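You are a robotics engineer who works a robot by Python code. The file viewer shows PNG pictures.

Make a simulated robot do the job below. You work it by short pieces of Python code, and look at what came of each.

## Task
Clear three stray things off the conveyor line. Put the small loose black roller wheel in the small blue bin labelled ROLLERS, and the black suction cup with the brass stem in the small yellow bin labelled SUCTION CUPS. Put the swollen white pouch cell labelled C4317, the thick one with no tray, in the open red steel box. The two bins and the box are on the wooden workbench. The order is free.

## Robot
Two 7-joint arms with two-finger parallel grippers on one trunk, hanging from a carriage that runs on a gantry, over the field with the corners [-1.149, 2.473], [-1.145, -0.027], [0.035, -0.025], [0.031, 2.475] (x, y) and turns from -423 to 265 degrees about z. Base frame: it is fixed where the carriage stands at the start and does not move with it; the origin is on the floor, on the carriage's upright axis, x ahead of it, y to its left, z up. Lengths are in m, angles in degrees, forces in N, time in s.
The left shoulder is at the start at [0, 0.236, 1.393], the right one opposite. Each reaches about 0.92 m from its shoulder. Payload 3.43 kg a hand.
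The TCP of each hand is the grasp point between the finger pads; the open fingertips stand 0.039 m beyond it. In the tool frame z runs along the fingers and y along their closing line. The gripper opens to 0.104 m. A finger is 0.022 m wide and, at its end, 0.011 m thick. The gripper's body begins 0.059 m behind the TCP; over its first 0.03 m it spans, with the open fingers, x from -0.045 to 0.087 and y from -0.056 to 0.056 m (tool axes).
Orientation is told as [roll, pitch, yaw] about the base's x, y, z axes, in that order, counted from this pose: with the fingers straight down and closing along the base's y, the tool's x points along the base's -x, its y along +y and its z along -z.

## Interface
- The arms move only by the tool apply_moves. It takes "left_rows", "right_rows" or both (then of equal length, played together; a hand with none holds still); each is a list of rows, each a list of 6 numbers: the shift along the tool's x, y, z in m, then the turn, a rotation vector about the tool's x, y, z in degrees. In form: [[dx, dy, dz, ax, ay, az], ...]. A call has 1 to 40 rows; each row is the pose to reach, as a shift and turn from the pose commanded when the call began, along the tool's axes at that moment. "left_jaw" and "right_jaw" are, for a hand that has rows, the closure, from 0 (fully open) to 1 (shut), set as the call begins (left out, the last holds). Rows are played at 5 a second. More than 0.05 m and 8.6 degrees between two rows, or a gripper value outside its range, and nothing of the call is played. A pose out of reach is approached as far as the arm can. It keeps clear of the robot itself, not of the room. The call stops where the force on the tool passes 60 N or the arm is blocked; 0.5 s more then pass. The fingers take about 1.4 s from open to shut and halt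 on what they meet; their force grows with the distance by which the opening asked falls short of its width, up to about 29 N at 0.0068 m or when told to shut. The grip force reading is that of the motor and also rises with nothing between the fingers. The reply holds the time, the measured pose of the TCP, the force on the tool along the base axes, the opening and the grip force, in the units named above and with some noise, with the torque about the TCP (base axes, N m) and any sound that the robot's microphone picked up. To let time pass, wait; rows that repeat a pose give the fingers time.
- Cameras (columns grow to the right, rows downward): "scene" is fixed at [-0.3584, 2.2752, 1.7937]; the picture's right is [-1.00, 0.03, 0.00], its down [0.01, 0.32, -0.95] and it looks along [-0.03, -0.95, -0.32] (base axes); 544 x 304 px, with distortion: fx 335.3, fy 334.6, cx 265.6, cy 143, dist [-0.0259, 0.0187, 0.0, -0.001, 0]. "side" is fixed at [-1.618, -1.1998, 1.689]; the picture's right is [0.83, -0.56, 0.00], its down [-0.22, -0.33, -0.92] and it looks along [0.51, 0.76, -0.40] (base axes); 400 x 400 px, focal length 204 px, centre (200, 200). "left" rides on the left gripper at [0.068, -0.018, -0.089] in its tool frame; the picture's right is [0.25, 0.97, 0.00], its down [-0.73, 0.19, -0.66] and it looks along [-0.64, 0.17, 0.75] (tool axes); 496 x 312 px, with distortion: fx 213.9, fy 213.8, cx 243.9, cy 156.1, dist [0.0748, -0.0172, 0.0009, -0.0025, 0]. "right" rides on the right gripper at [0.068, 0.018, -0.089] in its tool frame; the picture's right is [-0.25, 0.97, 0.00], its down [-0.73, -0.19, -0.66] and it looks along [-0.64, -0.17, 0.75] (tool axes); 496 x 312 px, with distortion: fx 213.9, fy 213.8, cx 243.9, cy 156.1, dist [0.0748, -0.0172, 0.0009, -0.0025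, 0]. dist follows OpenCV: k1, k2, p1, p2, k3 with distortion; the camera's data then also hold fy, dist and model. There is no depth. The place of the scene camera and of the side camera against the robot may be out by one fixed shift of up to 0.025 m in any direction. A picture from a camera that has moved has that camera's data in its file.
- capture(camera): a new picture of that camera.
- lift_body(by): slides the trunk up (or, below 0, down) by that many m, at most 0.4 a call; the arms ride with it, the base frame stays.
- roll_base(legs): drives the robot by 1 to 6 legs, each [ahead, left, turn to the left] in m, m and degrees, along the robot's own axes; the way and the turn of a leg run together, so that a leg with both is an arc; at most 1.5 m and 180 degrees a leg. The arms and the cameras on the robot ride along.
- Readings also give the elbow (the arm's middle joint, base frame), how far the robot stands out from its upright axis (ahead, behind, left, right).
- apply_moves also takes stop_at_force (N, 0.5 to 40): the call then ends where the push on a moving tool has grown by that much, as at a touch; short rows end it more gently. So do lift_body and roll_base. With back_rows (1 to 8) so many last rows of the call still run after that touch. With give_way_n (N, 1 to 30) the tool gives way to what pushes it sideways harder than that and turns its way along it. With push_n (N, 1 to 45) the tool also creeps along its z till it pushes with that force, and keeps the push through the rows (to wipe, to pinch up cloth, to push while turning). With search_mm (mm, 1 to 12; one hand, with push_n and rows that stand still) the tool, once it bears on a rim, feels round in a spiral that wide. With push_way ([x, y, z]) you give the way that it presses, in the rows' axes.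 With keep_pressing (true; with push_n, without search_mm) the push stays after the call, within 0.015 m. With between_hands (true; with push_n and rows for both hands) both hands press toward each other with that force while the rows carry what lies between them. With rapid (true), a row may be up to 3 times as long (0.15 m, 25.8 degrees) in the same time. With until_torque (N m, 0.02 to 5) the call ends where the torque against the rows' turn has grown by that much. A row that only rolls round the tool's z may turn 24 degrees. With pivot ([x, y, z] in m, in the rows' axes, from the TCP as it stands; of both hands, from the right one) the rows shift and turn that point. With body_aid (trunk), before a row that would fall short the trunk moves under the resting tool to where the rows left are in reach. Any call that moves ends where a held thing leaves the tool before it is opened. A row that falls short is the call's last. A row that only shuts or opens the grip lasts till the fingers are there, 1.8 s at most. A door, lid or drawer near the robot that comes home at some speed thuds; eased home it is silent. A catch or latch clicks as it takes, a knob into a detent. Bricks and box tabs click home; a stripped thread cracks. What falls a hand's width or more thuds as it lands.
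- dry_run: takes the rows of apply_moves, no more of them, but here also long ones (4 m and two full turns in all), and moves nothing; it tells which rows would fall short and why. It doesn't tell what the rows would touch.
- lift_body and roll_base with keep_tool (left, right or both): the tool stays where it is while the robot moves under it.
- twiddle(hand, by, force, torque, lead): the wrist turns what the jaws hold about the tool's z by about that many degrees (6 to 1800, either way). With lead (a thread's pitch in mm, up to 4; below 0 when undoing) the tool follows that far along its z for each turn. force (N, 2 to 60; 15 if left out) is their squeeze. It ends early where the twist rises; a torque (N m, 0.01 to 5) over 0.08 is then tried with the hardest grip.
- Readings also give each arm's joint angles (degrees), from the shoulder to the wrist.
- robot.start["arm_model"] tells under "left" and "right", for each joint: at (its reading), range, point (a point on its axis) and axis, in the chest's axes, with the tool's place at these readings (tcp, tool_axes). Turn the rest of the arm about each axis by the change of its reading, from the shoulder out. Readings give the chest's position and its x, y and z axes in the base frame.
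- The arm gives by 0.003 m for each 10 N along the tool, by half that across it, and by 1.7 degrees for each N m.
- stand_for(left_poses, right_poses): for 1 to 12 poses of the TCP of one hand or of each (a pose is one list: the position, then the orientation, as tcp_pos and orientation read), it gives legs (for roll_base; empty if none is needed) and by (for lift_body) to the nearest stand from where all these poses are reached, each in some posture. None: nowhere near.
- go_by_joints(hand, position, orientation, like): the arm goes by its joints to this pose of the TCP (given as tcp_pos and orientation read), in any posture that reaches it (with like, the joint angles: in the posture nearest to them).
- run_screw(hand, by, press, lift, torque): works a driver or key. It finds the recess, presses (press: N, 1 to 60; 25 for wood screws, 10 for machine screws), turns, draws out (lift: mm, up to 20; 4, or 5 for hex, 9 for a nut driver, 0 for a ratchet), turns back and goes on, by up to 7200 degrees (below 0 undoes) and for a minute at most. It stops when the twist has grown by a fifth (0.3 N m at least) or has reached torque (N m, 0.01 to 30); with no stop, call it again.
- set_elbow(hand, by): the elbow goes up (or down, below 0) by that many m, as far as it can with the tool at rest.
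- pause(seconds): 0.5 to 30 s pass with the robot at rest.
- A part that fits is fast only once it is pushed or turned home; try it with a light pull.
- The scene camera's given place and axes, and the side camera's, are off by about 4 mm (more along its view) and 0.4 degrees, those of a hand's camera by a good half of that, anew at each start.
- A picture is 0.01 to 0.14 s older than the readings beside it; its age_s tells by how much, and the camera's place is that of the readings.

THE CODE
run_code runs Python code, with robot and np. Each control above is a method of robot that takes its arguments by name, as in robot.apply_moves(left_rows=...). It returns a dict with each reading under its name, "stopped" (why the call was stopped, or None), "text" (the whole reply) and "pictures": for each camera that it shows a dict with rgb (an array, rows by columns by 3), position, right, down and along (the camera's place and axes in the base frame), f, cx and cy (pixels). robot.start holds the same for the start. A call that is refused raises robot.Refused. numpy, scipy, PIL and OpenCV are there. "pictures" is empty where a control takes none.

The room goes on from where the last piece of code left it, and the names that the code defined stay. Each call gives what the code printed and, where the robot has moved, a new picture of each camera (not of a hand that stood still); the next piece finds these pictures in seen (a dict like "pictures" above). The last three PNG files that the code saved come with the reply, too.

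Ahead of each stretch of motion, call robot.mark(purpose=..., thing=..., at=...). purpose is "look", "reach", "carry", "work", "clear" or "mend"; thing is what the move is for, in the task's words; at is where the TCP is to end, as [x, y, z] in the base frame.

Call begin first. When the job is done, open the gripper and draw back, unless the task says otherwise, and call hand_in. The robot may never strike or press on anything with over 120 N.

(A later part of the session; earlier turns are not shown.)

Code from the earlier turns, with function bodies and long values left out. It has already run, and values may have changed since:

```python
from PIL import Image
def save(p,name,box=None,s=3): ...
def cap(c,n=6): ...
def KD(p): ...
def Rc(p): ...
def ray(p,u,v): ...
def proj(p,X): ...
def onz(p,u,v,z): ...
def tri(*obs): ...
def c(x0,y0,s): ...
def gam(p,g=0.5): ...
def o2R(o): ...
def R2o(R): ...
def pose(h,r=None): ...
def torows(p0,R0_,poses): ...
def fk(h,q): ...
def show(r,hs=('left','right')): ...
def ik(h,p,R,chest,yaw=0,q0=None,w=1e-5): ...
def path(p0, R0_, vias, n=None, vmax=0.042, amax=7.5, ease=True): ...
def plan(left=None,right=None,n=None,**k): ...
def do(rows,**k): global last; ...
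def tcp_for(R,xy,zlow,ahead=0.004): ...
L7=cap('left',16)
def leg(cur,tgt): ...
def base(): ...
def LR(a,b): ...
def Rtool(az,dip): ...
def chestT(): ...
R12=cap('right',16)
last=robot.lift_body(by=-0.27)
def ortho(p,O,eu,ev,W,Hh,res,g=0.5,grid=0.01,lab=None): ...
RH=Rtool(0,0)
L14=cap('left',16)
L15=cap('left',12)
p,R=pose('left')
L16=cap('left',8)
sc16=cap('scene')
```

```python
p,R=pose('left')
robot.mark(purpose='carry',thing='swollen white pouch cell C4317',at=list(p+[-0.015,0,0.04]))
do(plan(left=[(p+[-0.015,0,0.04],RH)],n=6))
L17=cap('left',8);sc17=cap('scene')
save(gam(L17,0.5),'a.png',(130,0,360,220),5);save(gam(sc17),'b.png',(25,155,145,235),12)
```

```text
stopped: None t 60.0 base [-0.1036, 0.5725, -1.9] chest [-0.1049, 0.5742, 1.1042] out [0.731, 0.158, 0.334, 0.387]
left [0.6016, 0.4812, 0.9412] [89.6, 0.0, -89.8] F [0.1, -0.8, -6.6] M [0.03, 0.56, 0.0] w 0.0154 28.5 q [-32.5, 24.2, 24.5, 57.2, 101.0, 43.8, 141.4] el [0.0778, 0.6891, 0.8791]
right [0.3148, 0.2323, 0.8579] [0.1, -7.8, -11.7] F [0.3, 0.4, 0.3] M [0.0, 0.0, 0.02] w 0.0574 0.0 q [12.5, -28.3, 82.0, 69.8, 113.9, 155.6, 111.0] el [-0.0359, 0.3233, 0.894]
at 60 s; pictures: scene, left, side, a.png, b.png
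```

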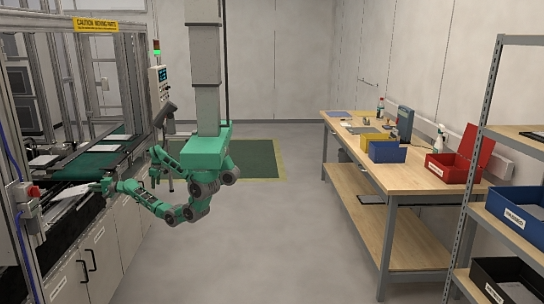

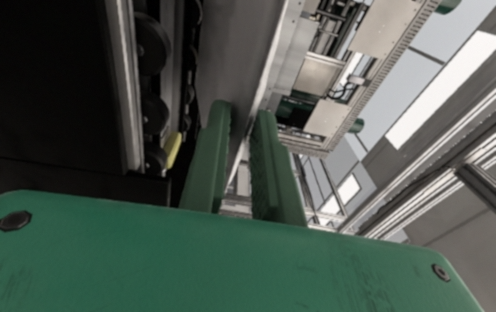

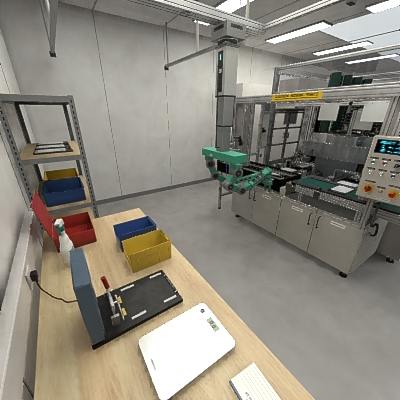

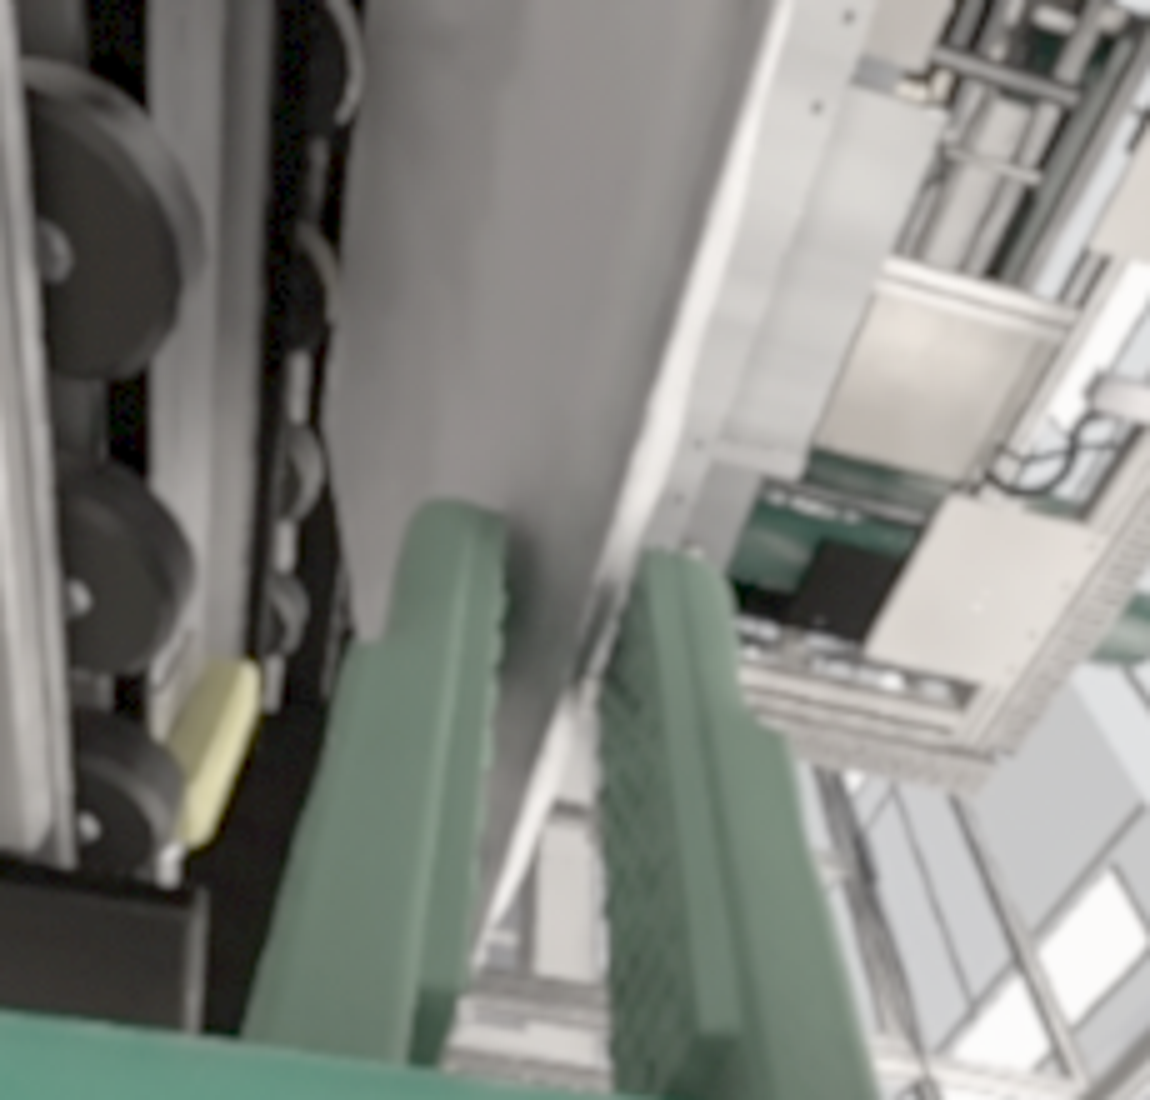

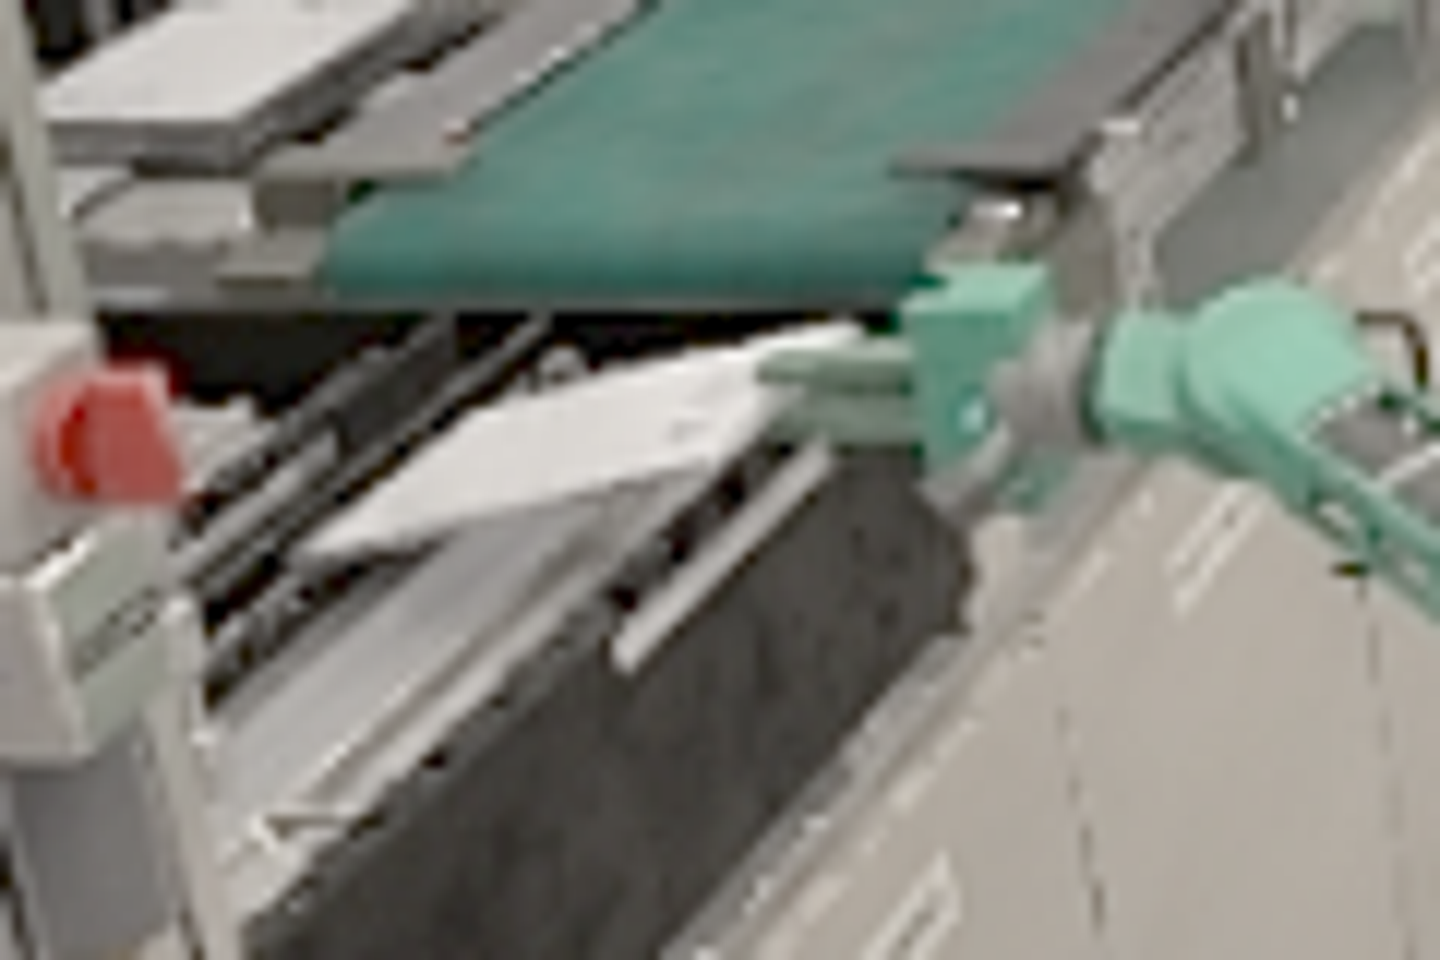

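```python
M_=c(130,0,5)
def onx(p,u,v,x):
    o,d=ray(p,u,v);return o+d*(x-o[0])/d[0]
print([onx(L17,*M_(*q),0.654) for q in [(52,255),(78,598),(88,828)]])
for x in (0.78,0.79,0.80):print(x,[onx(L17,*M_(*q),x)[1:] for q in [(355,50),(330,290),(312,462),(297,612)]])
Image.fromarray(ortho(L17,[0.79,0.54,0.94],[0,-1,0],[0,0,-1],0.26,0.12,0.00017,g=0.4)).save('a.png')
Image.fromarray(np.vstack([ortho(q,[0.87,0.68,0.887+dz],[0,-1,0],[-1,0,0],0.38,0.12,0.00027,g=0.45) for q,dz in ((L7,0),(R12,0.003))])).save('b.png')
```

```text
[array([0.654 , 0.4945, 0.873 ]), array([0.654 , 0.4459, 0.8736]), array([0.654 , 0.3969, 0.8736])]
0.78 [array([0.5038, 0.8889]), array([0.4569, 0.8883]), array([0.4136, 0.888 ]), array([0.3669, 0.8881])]
0.79 [array([0.5021, 0.8875]), array([0.4535, 0.8869]), array([0.4086, 0.8866]), array([0.3601, 0.8867])]
0.8 [array([0.5005, 0.8862]), array([0.4501, 0.8856]), array([0.4036, 0.8853]), array([0.3534, 0.8854])]
at 60 s; pictures: a.png, b.png
```

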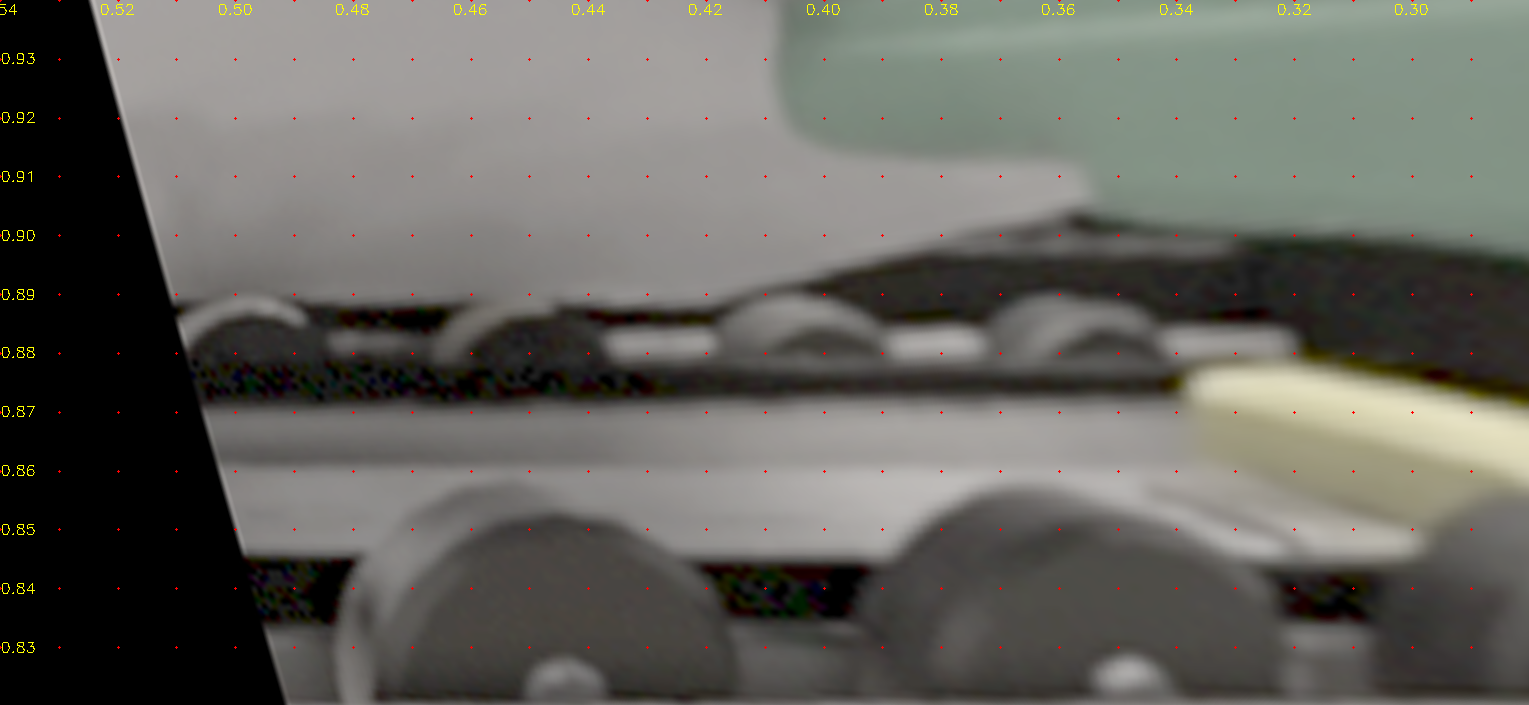

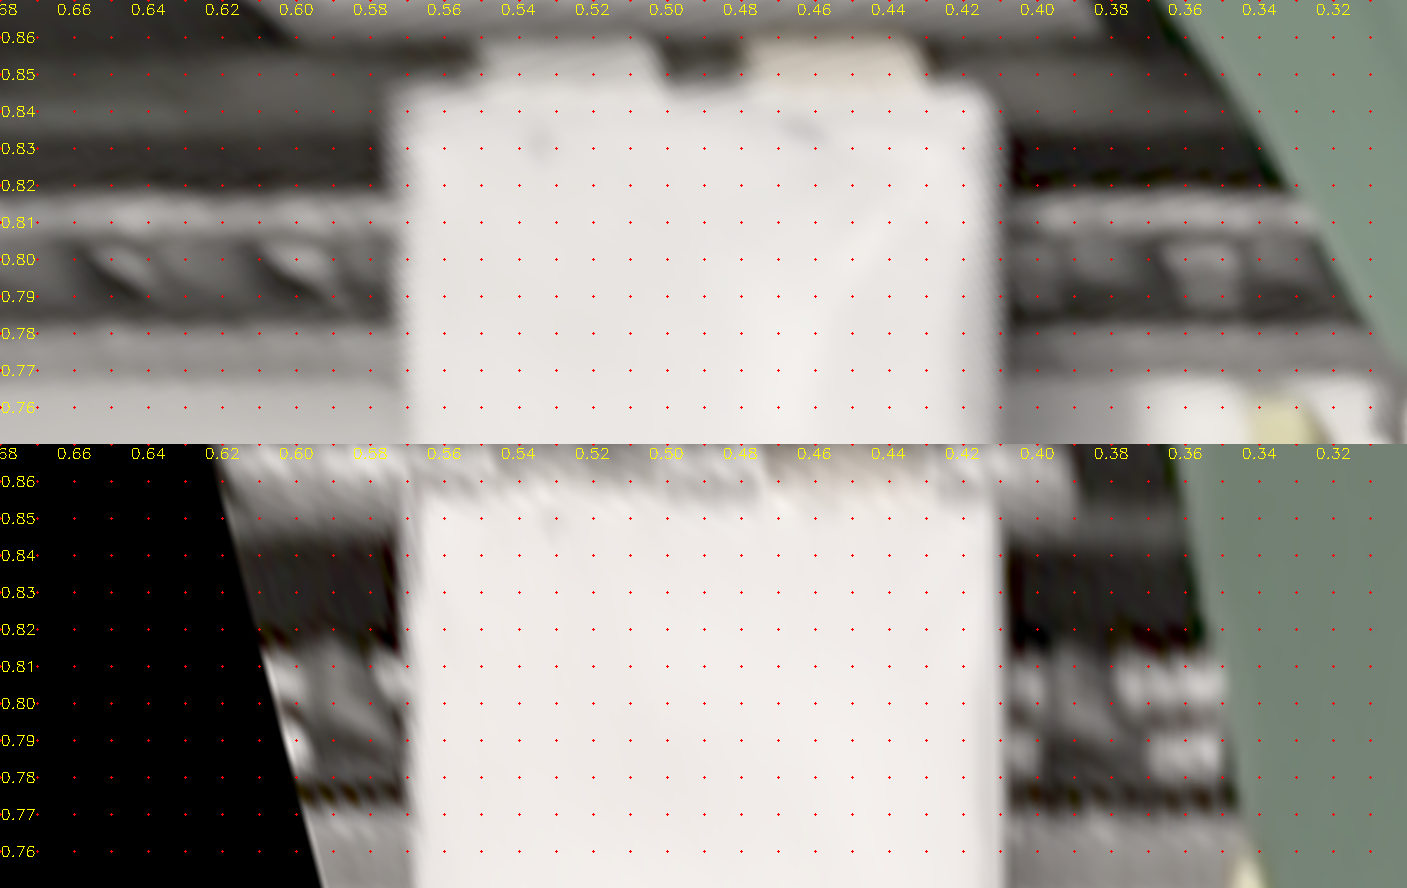

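```python
robot.mark(purpose='work',thing='swollen white pouch cell C4317',at=[0.588,0.481,0.902])
do(plan(left=[(np.array([0.597,0.481,0.915]),RH),(np.array([0.588,0.481,0.9025]),RH)],n=6),stop_at_force=14)
if last['stopped'] is None:
    p,R=pose('left')
    do(dict(left_rows=torows(p,R,[(p,R),(p+[0,0,0.001],R),(np.r_[p[:2],0.905],RH)])),left_jaw=1-0.036/0.104)
L18=cap('left',8);sc18=cap('scene')
save(gam(L18,0.5),'a.png',(130,0,360,220),5);save(gam(sc18),'b.png',(25,165,145,245),12)
Image.fromarray(ortho(L18,[0.625,0.54,0.93],[0,-1,0],[0,0,-1],0.2,0.1,0.000125,g=0.4)).save('c.png')
```

```text
stopped: None t 62.5 base [-0.1037, 0.5725, -1.9] chest [-0.1045, 0.5741, 1.1042] out [0.719, 0.157, 0.334, 0.387]
left [0.5894, 0.481, 0.9064] [90.6, 0.0, -90.3] F [0.4, 0.4, -3.0] M [-0.02, -0.1, 0.01] w 0.015 28.4 q [-33.1, 21.7, 21.6, 59.1, 95.6, 42.1, 148.6] el [0.0653, 0.6991, 0.859]
right [0.3156, 0.2322, 0.8598] [0.1, -7.8, -11.7] F [0.0, -0.4, 1.5] M [-0.01, 0.0, -0.02] w 0.0574 0.1 q [12.5, -28.3, 82.0, 69.8, 113.9, 155.6, 111.0] el [-0.0359, 0.3233, 0.894]
stopped: None t 64.5 base [-0.1037, 0.5725, -1.9] chest [-0.1045, 0.5741, 1.1042] out [0.721, 0.157, 0.334, 0.387]
left [0.5876, 0.4807, 0.9024] [89.4, 0.0, -89.8] F [0.9, -0.2, 0.0] M [0.01, -0.01, 0.02] w 0.0354 0.1 q [-33.4, 21.5, 21.9, 58.9, 96.3, 43.4, 147.3] el [0.0658, 0.6948, 0.8619]
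right [0.3155, 0.2322, 0.8598] [0.1, -7.8, -11.7] F [-1.3, 0.9, 0.7] M [0.0, -0.02, 0.01] w 0.0574 0.1 q [12.5, -28.3, 82.0, 69.9, 113.9, 155.6, 111.0] el [-0.0359, 0.3233, 0.894]
at 65 s; pictures: scene, left, side, a.png, b.png, c.png
```

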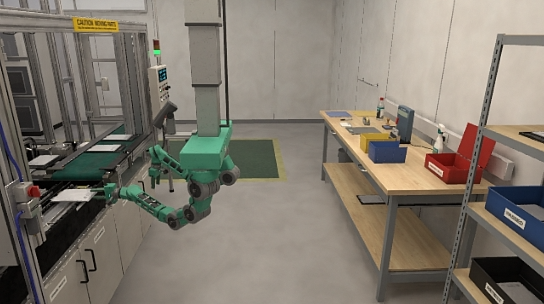

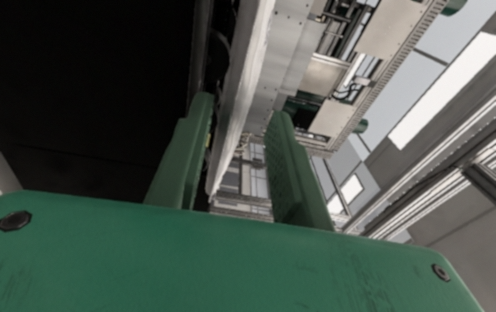

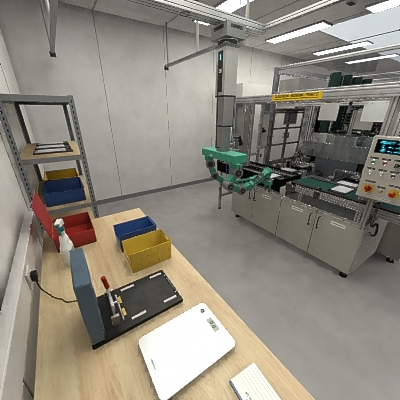

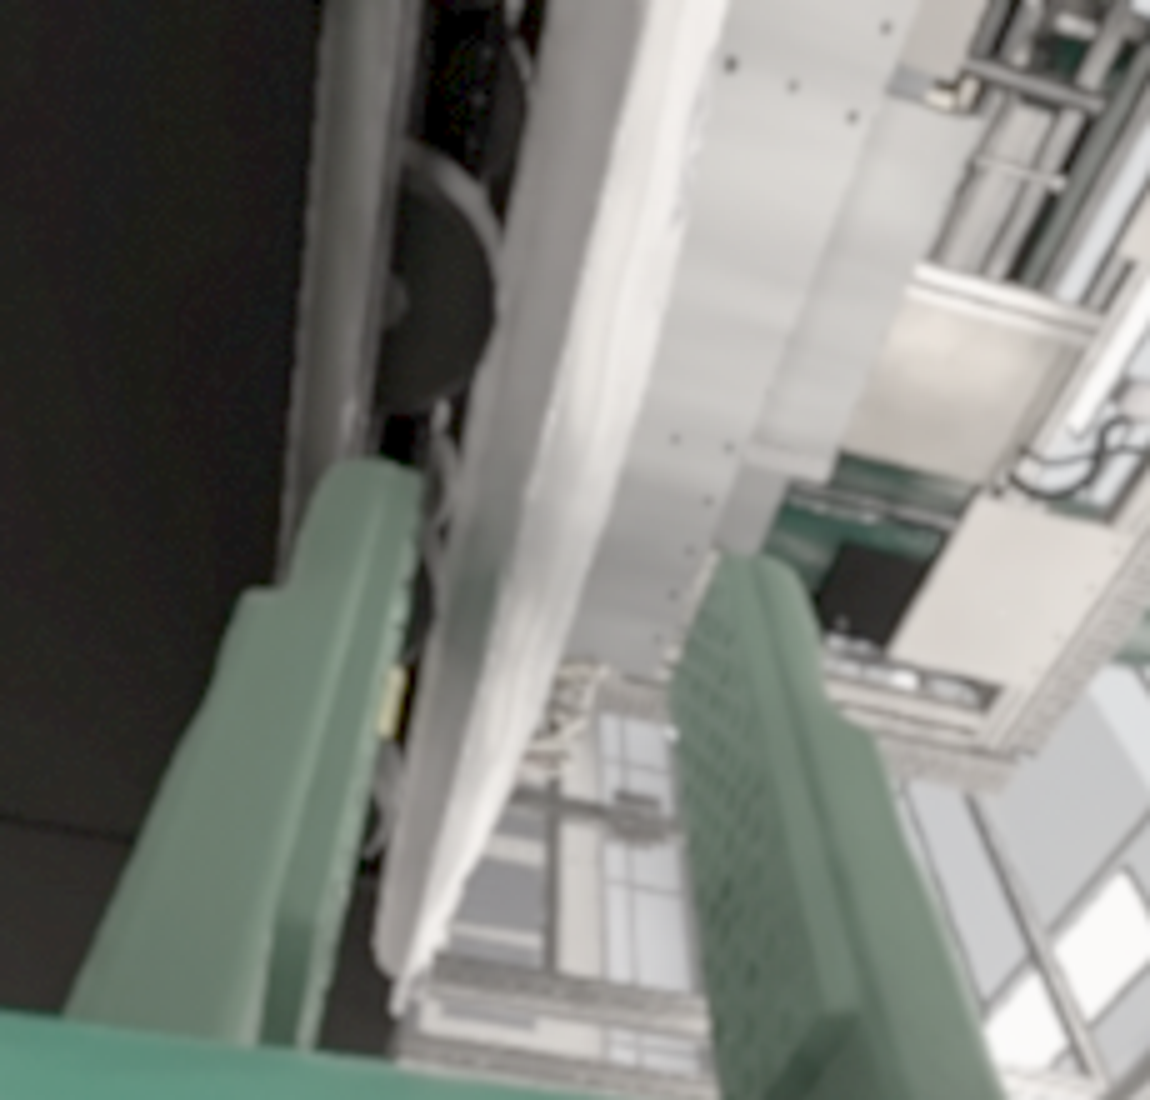

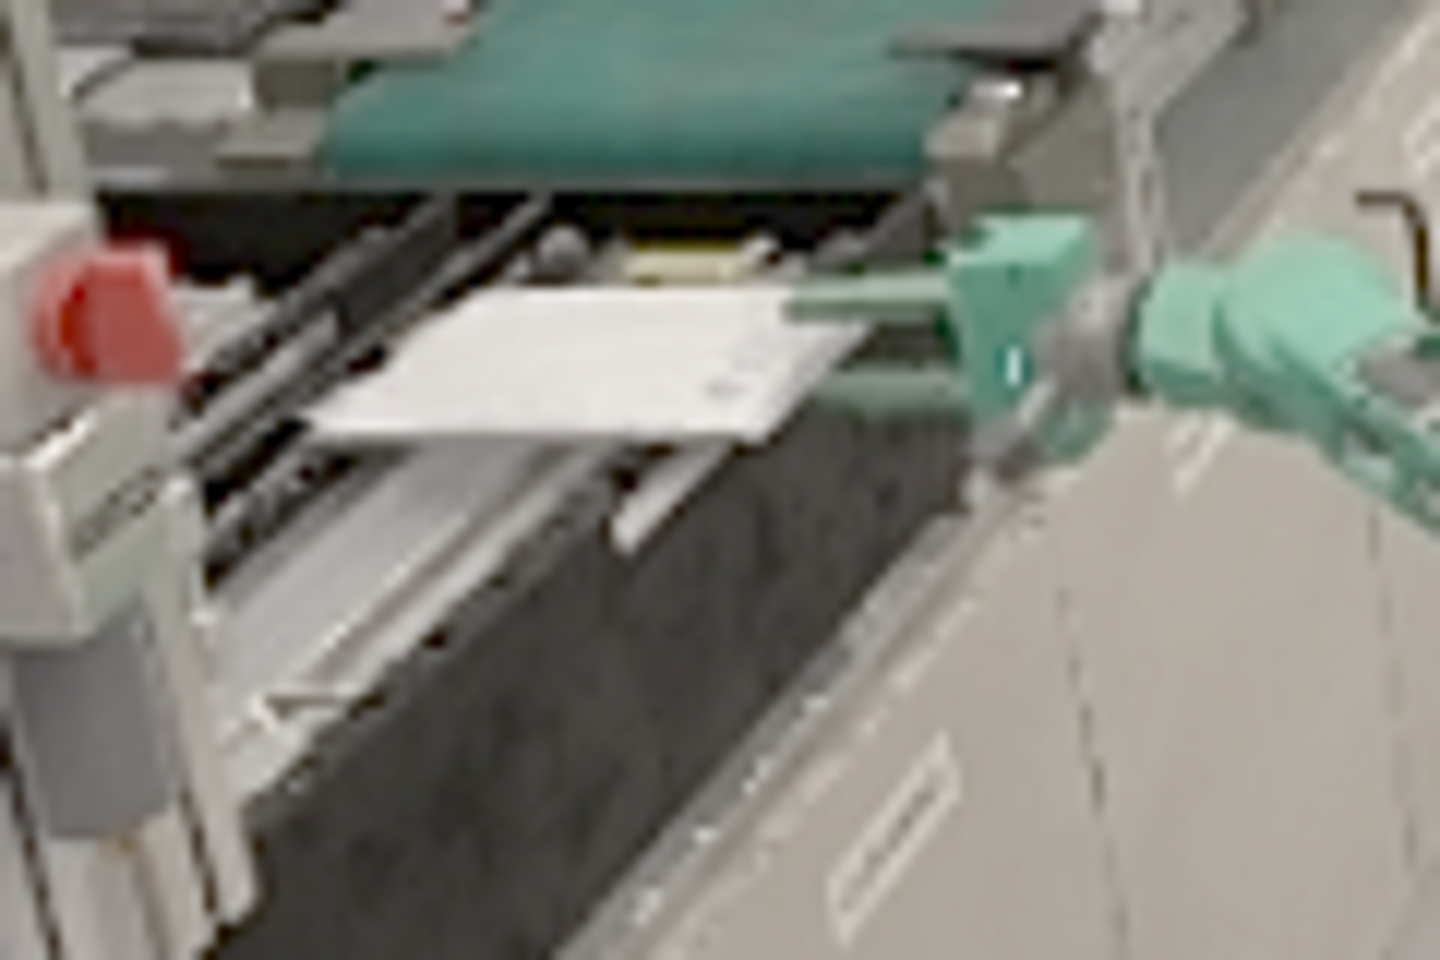

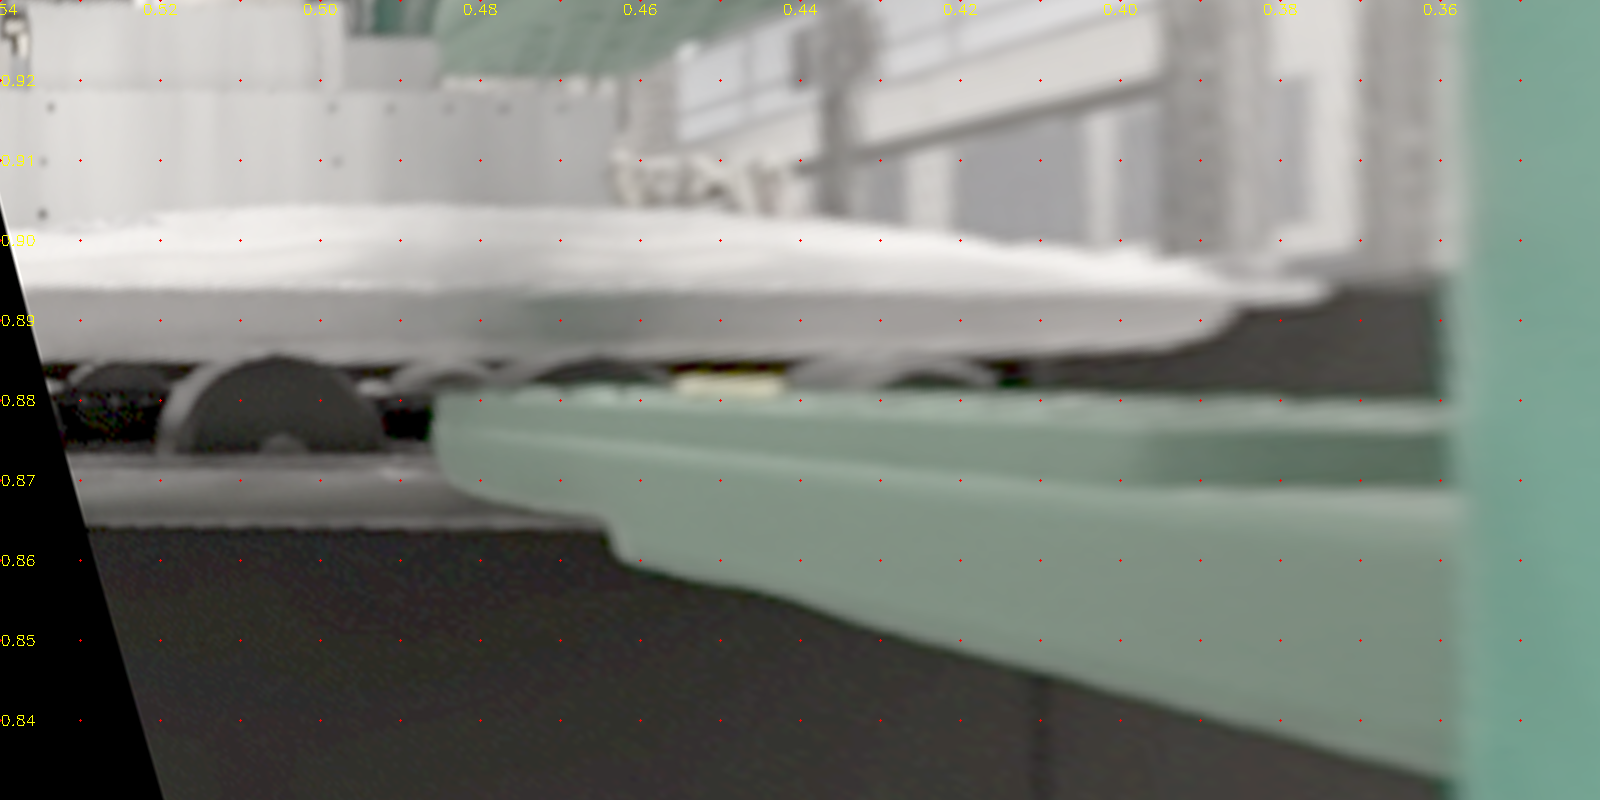

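```python
robot.mark(purpose='reach',thing='swollen white pouch cell C4317',at=[0.616,0.481,0.9055])
do(plan(left=[(np.array([0.596,0.481,0.9052]),RH),(np.array([0.616,0.481,0.9055]),RH)],n=5,ease=False),stop_at_force=4)
if last['left_tcp_pos'][0]>0.610:
    p,R=pose('left')
    dx=-0.001 if last['stopped'] else 0
    do(dict(left_rows=torows(p,R,[(p+[dx,0,-0.0003*i],R) for i in range(1,6)])),left_jaw=1)
L19=cap('left',8)
save(gam(L19,0.5),'a.png',(130,0,360,220),5)
```

```text
stopped: None t 66.3 base [-0.1036, 0.5725, -1.9] chest [-0.1044, 0.5741, 1.1042] out [0.749, 0.157, 0.333, 0.387]
left [0.6168, 0.4811, 0.9049] [90.0, 0.0, -89.8] F [0.1, 0.9, -0.5] M [0.0, 0.0, 0.05] w 0.0354 0.1 q [-31.7, 28.1, 18.6, 53.4, 94.3, 40.7, 151.7] el [0.0881, 0.6893, 0.8768]
right [0.3156, 0.2322, 0.8599] [0.1, -7.8, -11.7] F [0.6, -0.5, 0.4] M [-0.01, 0.0, 0.0] w 0.0574 0.0 q [12.5, -28.3, 82.0, 69.9, 113.9, 155.6, 111.0] el [-0.0359, 0.3233, 0.894]
stopped: None t 69.0 base [-0.1037, 0.5725, -1.9] chest [-0.105, 0.5741, 1.1042] out [0.746, 0.158, 0.333, 0.387]
left [0.6161, 0.4816, 0.9043] [89.4, 0.0, -90.4] F [0.0, 0.2, 0.4] M [0.03, 0.29, 0.0] w 0.0204 28.4 q [-31.6, 27.8, 19.1, 53.3, 95.8, 40.2, 150.6] el [0.0881, 0.6893, 0.8768]
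right [0.3149, 0.2312, 0.8586] [0.1, -7.8, -11.7] F [-0.9, 0.9, 0.5] M [0.01, 0.01, -0.01] w 0.0574 0.0 q [12.5, -28.3, 82.0, 69.8, 113.9, 155.6, 111.0] el [-0.0359, 0.3233, 0.894]
at 69 s; pictures: scene, left, side, a.png
```

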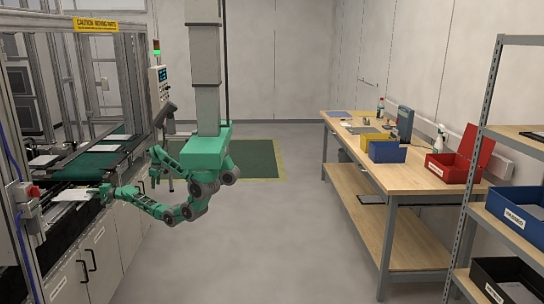

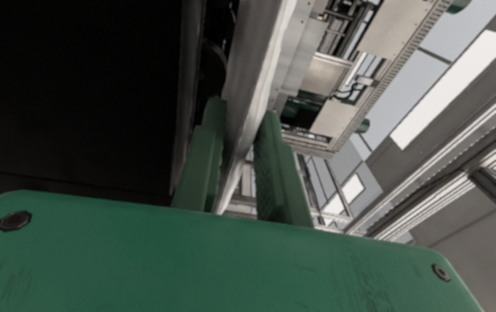

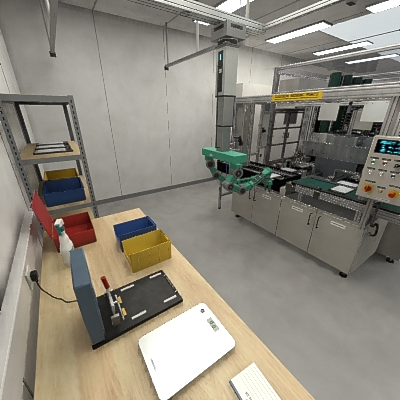

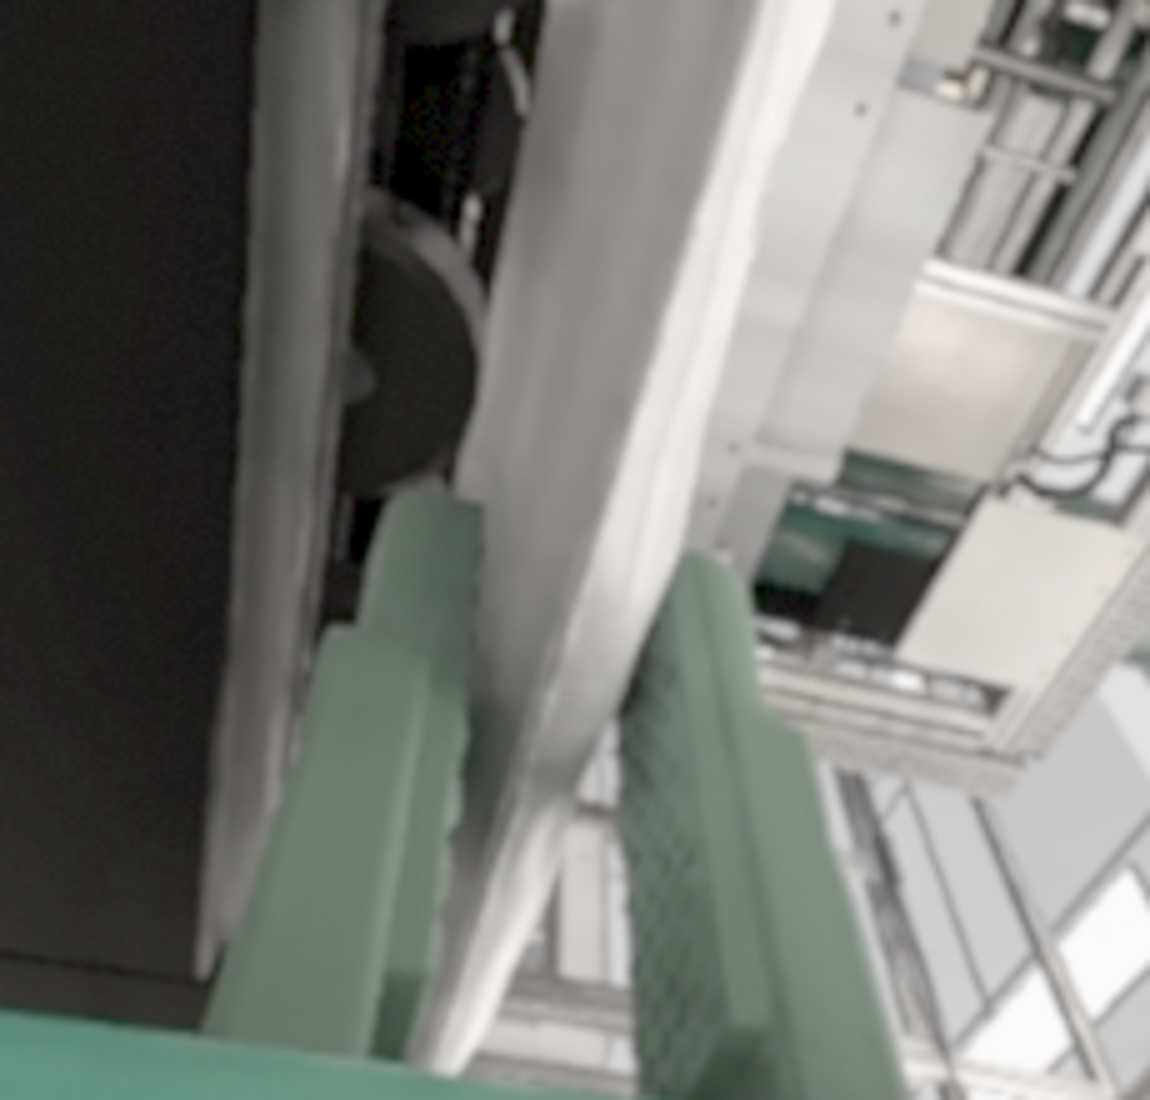

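```python
p,R=pose('left')
robot.mark(purpose='carry',thing='swollen white pouch cell C4317',at=list(p+[0,0,0.07]))
do(plan(left=[(p+[0,0,0.07],Rtool(0,-3))],n=7))
L20=cap('left',8);sc20=cap('scene')
save(gam(L20,0.6),'a.png',s=3);save(gam(sc20),'b.png',(25,155,145,235),12)
```

```text
stopped: None t 70.7 base [-0.1037, 0.5725, -1.9] chest [-0.1051, 0.5742, 1.1042] out [0.747, 0.158, 0.334, 0.387]
left [0.6153, 0.4801, 0.9737] [93.4, 0.1, -89.7] F [0.5, -0.8, -7.1] M [-0.07, 0.62, 0.0] w 0.02 29.0 q [-31.8, 28.4, 22.8, 55.6, 97.4, 41.6, 144.7] el [0.0907, 0.6845, 0.8888]
right [0.3148, 0.2312, 0.8585] [0.1, -7.8, -11.7] F [0.5, -0.4, 0.7] M [-0.01, 0.01, 0.02] w 0.0574 0.1 q [12.5, -28.3, 82.0, 69.8, 113.9, 155.6, 111.0] el [-0.0359, 0.3233, 0.894]
at 71 s; pictures: scene, left, side, a.png, b.png
```

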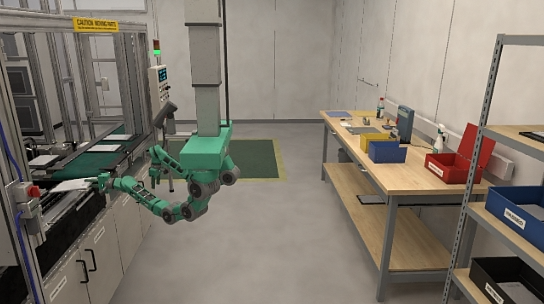

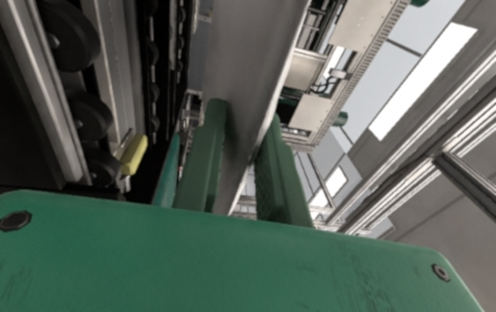

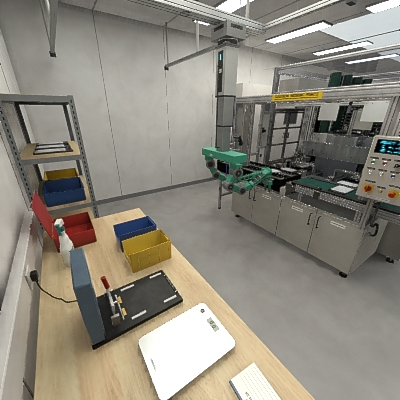

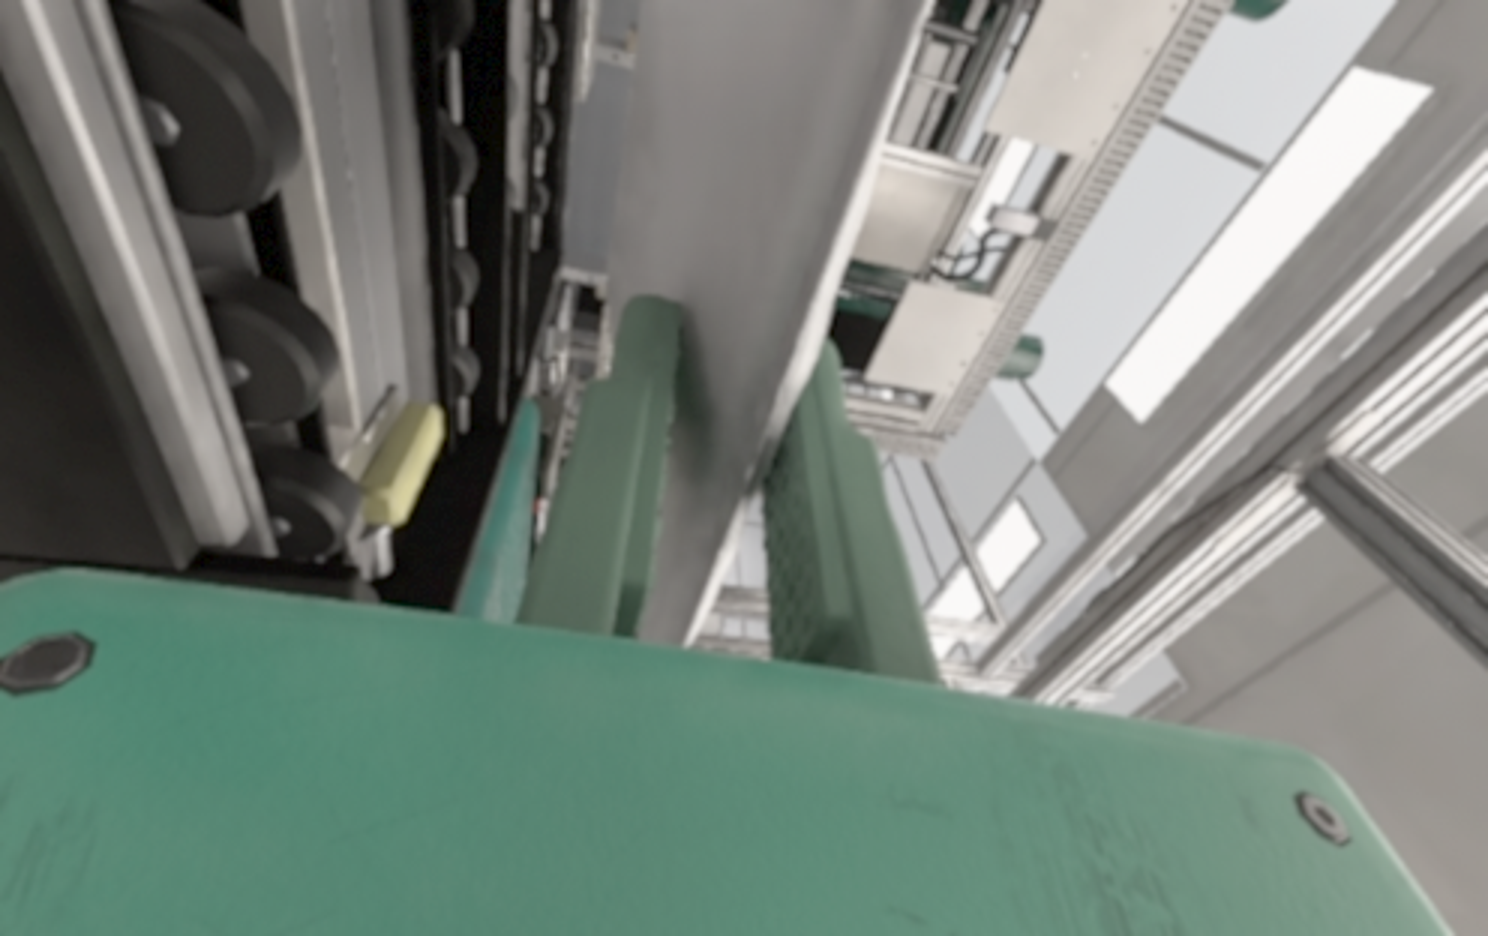

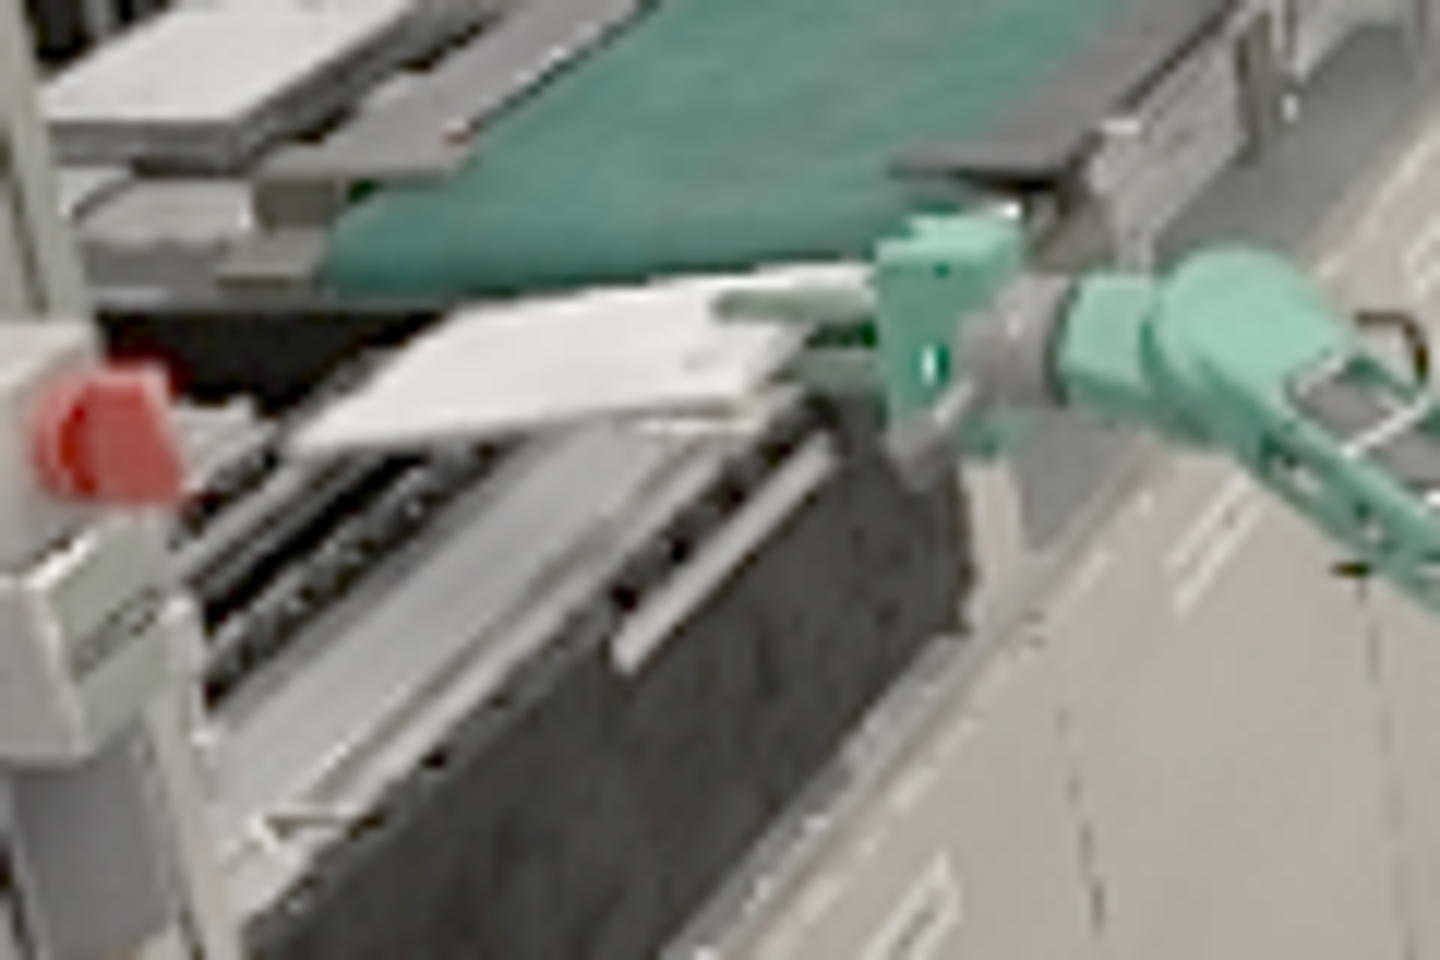

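```python
robot.mark(purpose='carry',thing='swollen white pouch cell C4317',at=[0.615,0.48,1.214])
last=robot.lift_body(by=0.24);show(last)
L21=cap('left',8);sc21=cap('scene');sd21=cap('side');st21=last
save(np.hstack([gam(L20,0.6)[0:220,170:340],gam(L21,0.6)[0:220,170:340]]),'a.png',s=4.5)
save(gam(sc21,0.8),'b.png',(0,100,145,220),10)
cp,cR=chestT();p,R=pose('left')
cell=np.array([p+R@np.array([x,0,z]) for x in(-.08,0,.08) for z in(-.02,.1,.22)]+[p-R[:,2]*0.21,pose('right')[0]])
rel=(cell-cp)@cR
def sweep(b0,tg,rel):
    out=[]
    for t in tg:
        lg=leg(b0,t);x,y,h=b0
        for i in range(100):
            a=np.radians(h+lg[2]/200);x+=(np.cos(a)*lg[0]-np.sin(a)*lg[1])/100;y+=(np.sin(a)*lg[0]+np.cos(a)*lg[1])/100;h+=lg[2]/100
            a=np.radians(h);out.append(rel[:,:2]@np.array([[np.cos(a),np.sin(a)],[-np.sin(a),np.cos(a)]])+[x,y])
        b0=t
    return np.concatenate(out)
def clear(Q):
    return 'knob',np.linalg.norm(Q-[0.46,1.11],axis=1).min(),'rack',np.hypot(np.maximum(Q[:,0]+1.46,0),np.maximum(0.69-Q[:,1],0)).min()
print(clear(sweep(base(),[[-0.45,0.52,15],[-0.47,0.60,147]],rel)))
print(clear(sweep(base(),[[-0.48,0.50,15],[-0.48,0.50,147]],rel)))
```

```text
stopped: None t 74.1 base [-0.1037, 0.5725, -1.9] chest [-0.104, 0.5747, 1.3401] out [0.746, 0.159, 0.334, 0.387]
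left [0.6143, 0.4823, 1.2122] [93.8, 0.1, -89.7] F [-0.4, 0.4, -7.3] M [-0.03, 0.63, 0.02] w 0.02 28.8 q [-31.8, 26.8, 26.6, 52.8, 96.1, 41.3, 146.3] el [0.0897, 0.685, 1.1282]
right [0.3154, 0.2318, 1.0991] [0.1, -7.8, -11.7] F [0.3, -0.1, 0.0] M [0.0, 0.02, 0.0] w 0.0574 0.1 q [12.5, -28.7, 83.1, 69.1, 114.1, 155.5, 111.2] el [-0.0384, 0.3202, 1.1352]
('knob', np.float64(0.11124261291627416), 'rack', np.float64(0.19429011427927456))
('knob', np.float64(0.16681240575894693), 'rack', np.float64(0.184290556590615))
at 74 s; pictures: scene, right, left, side, a.png, b.png
```

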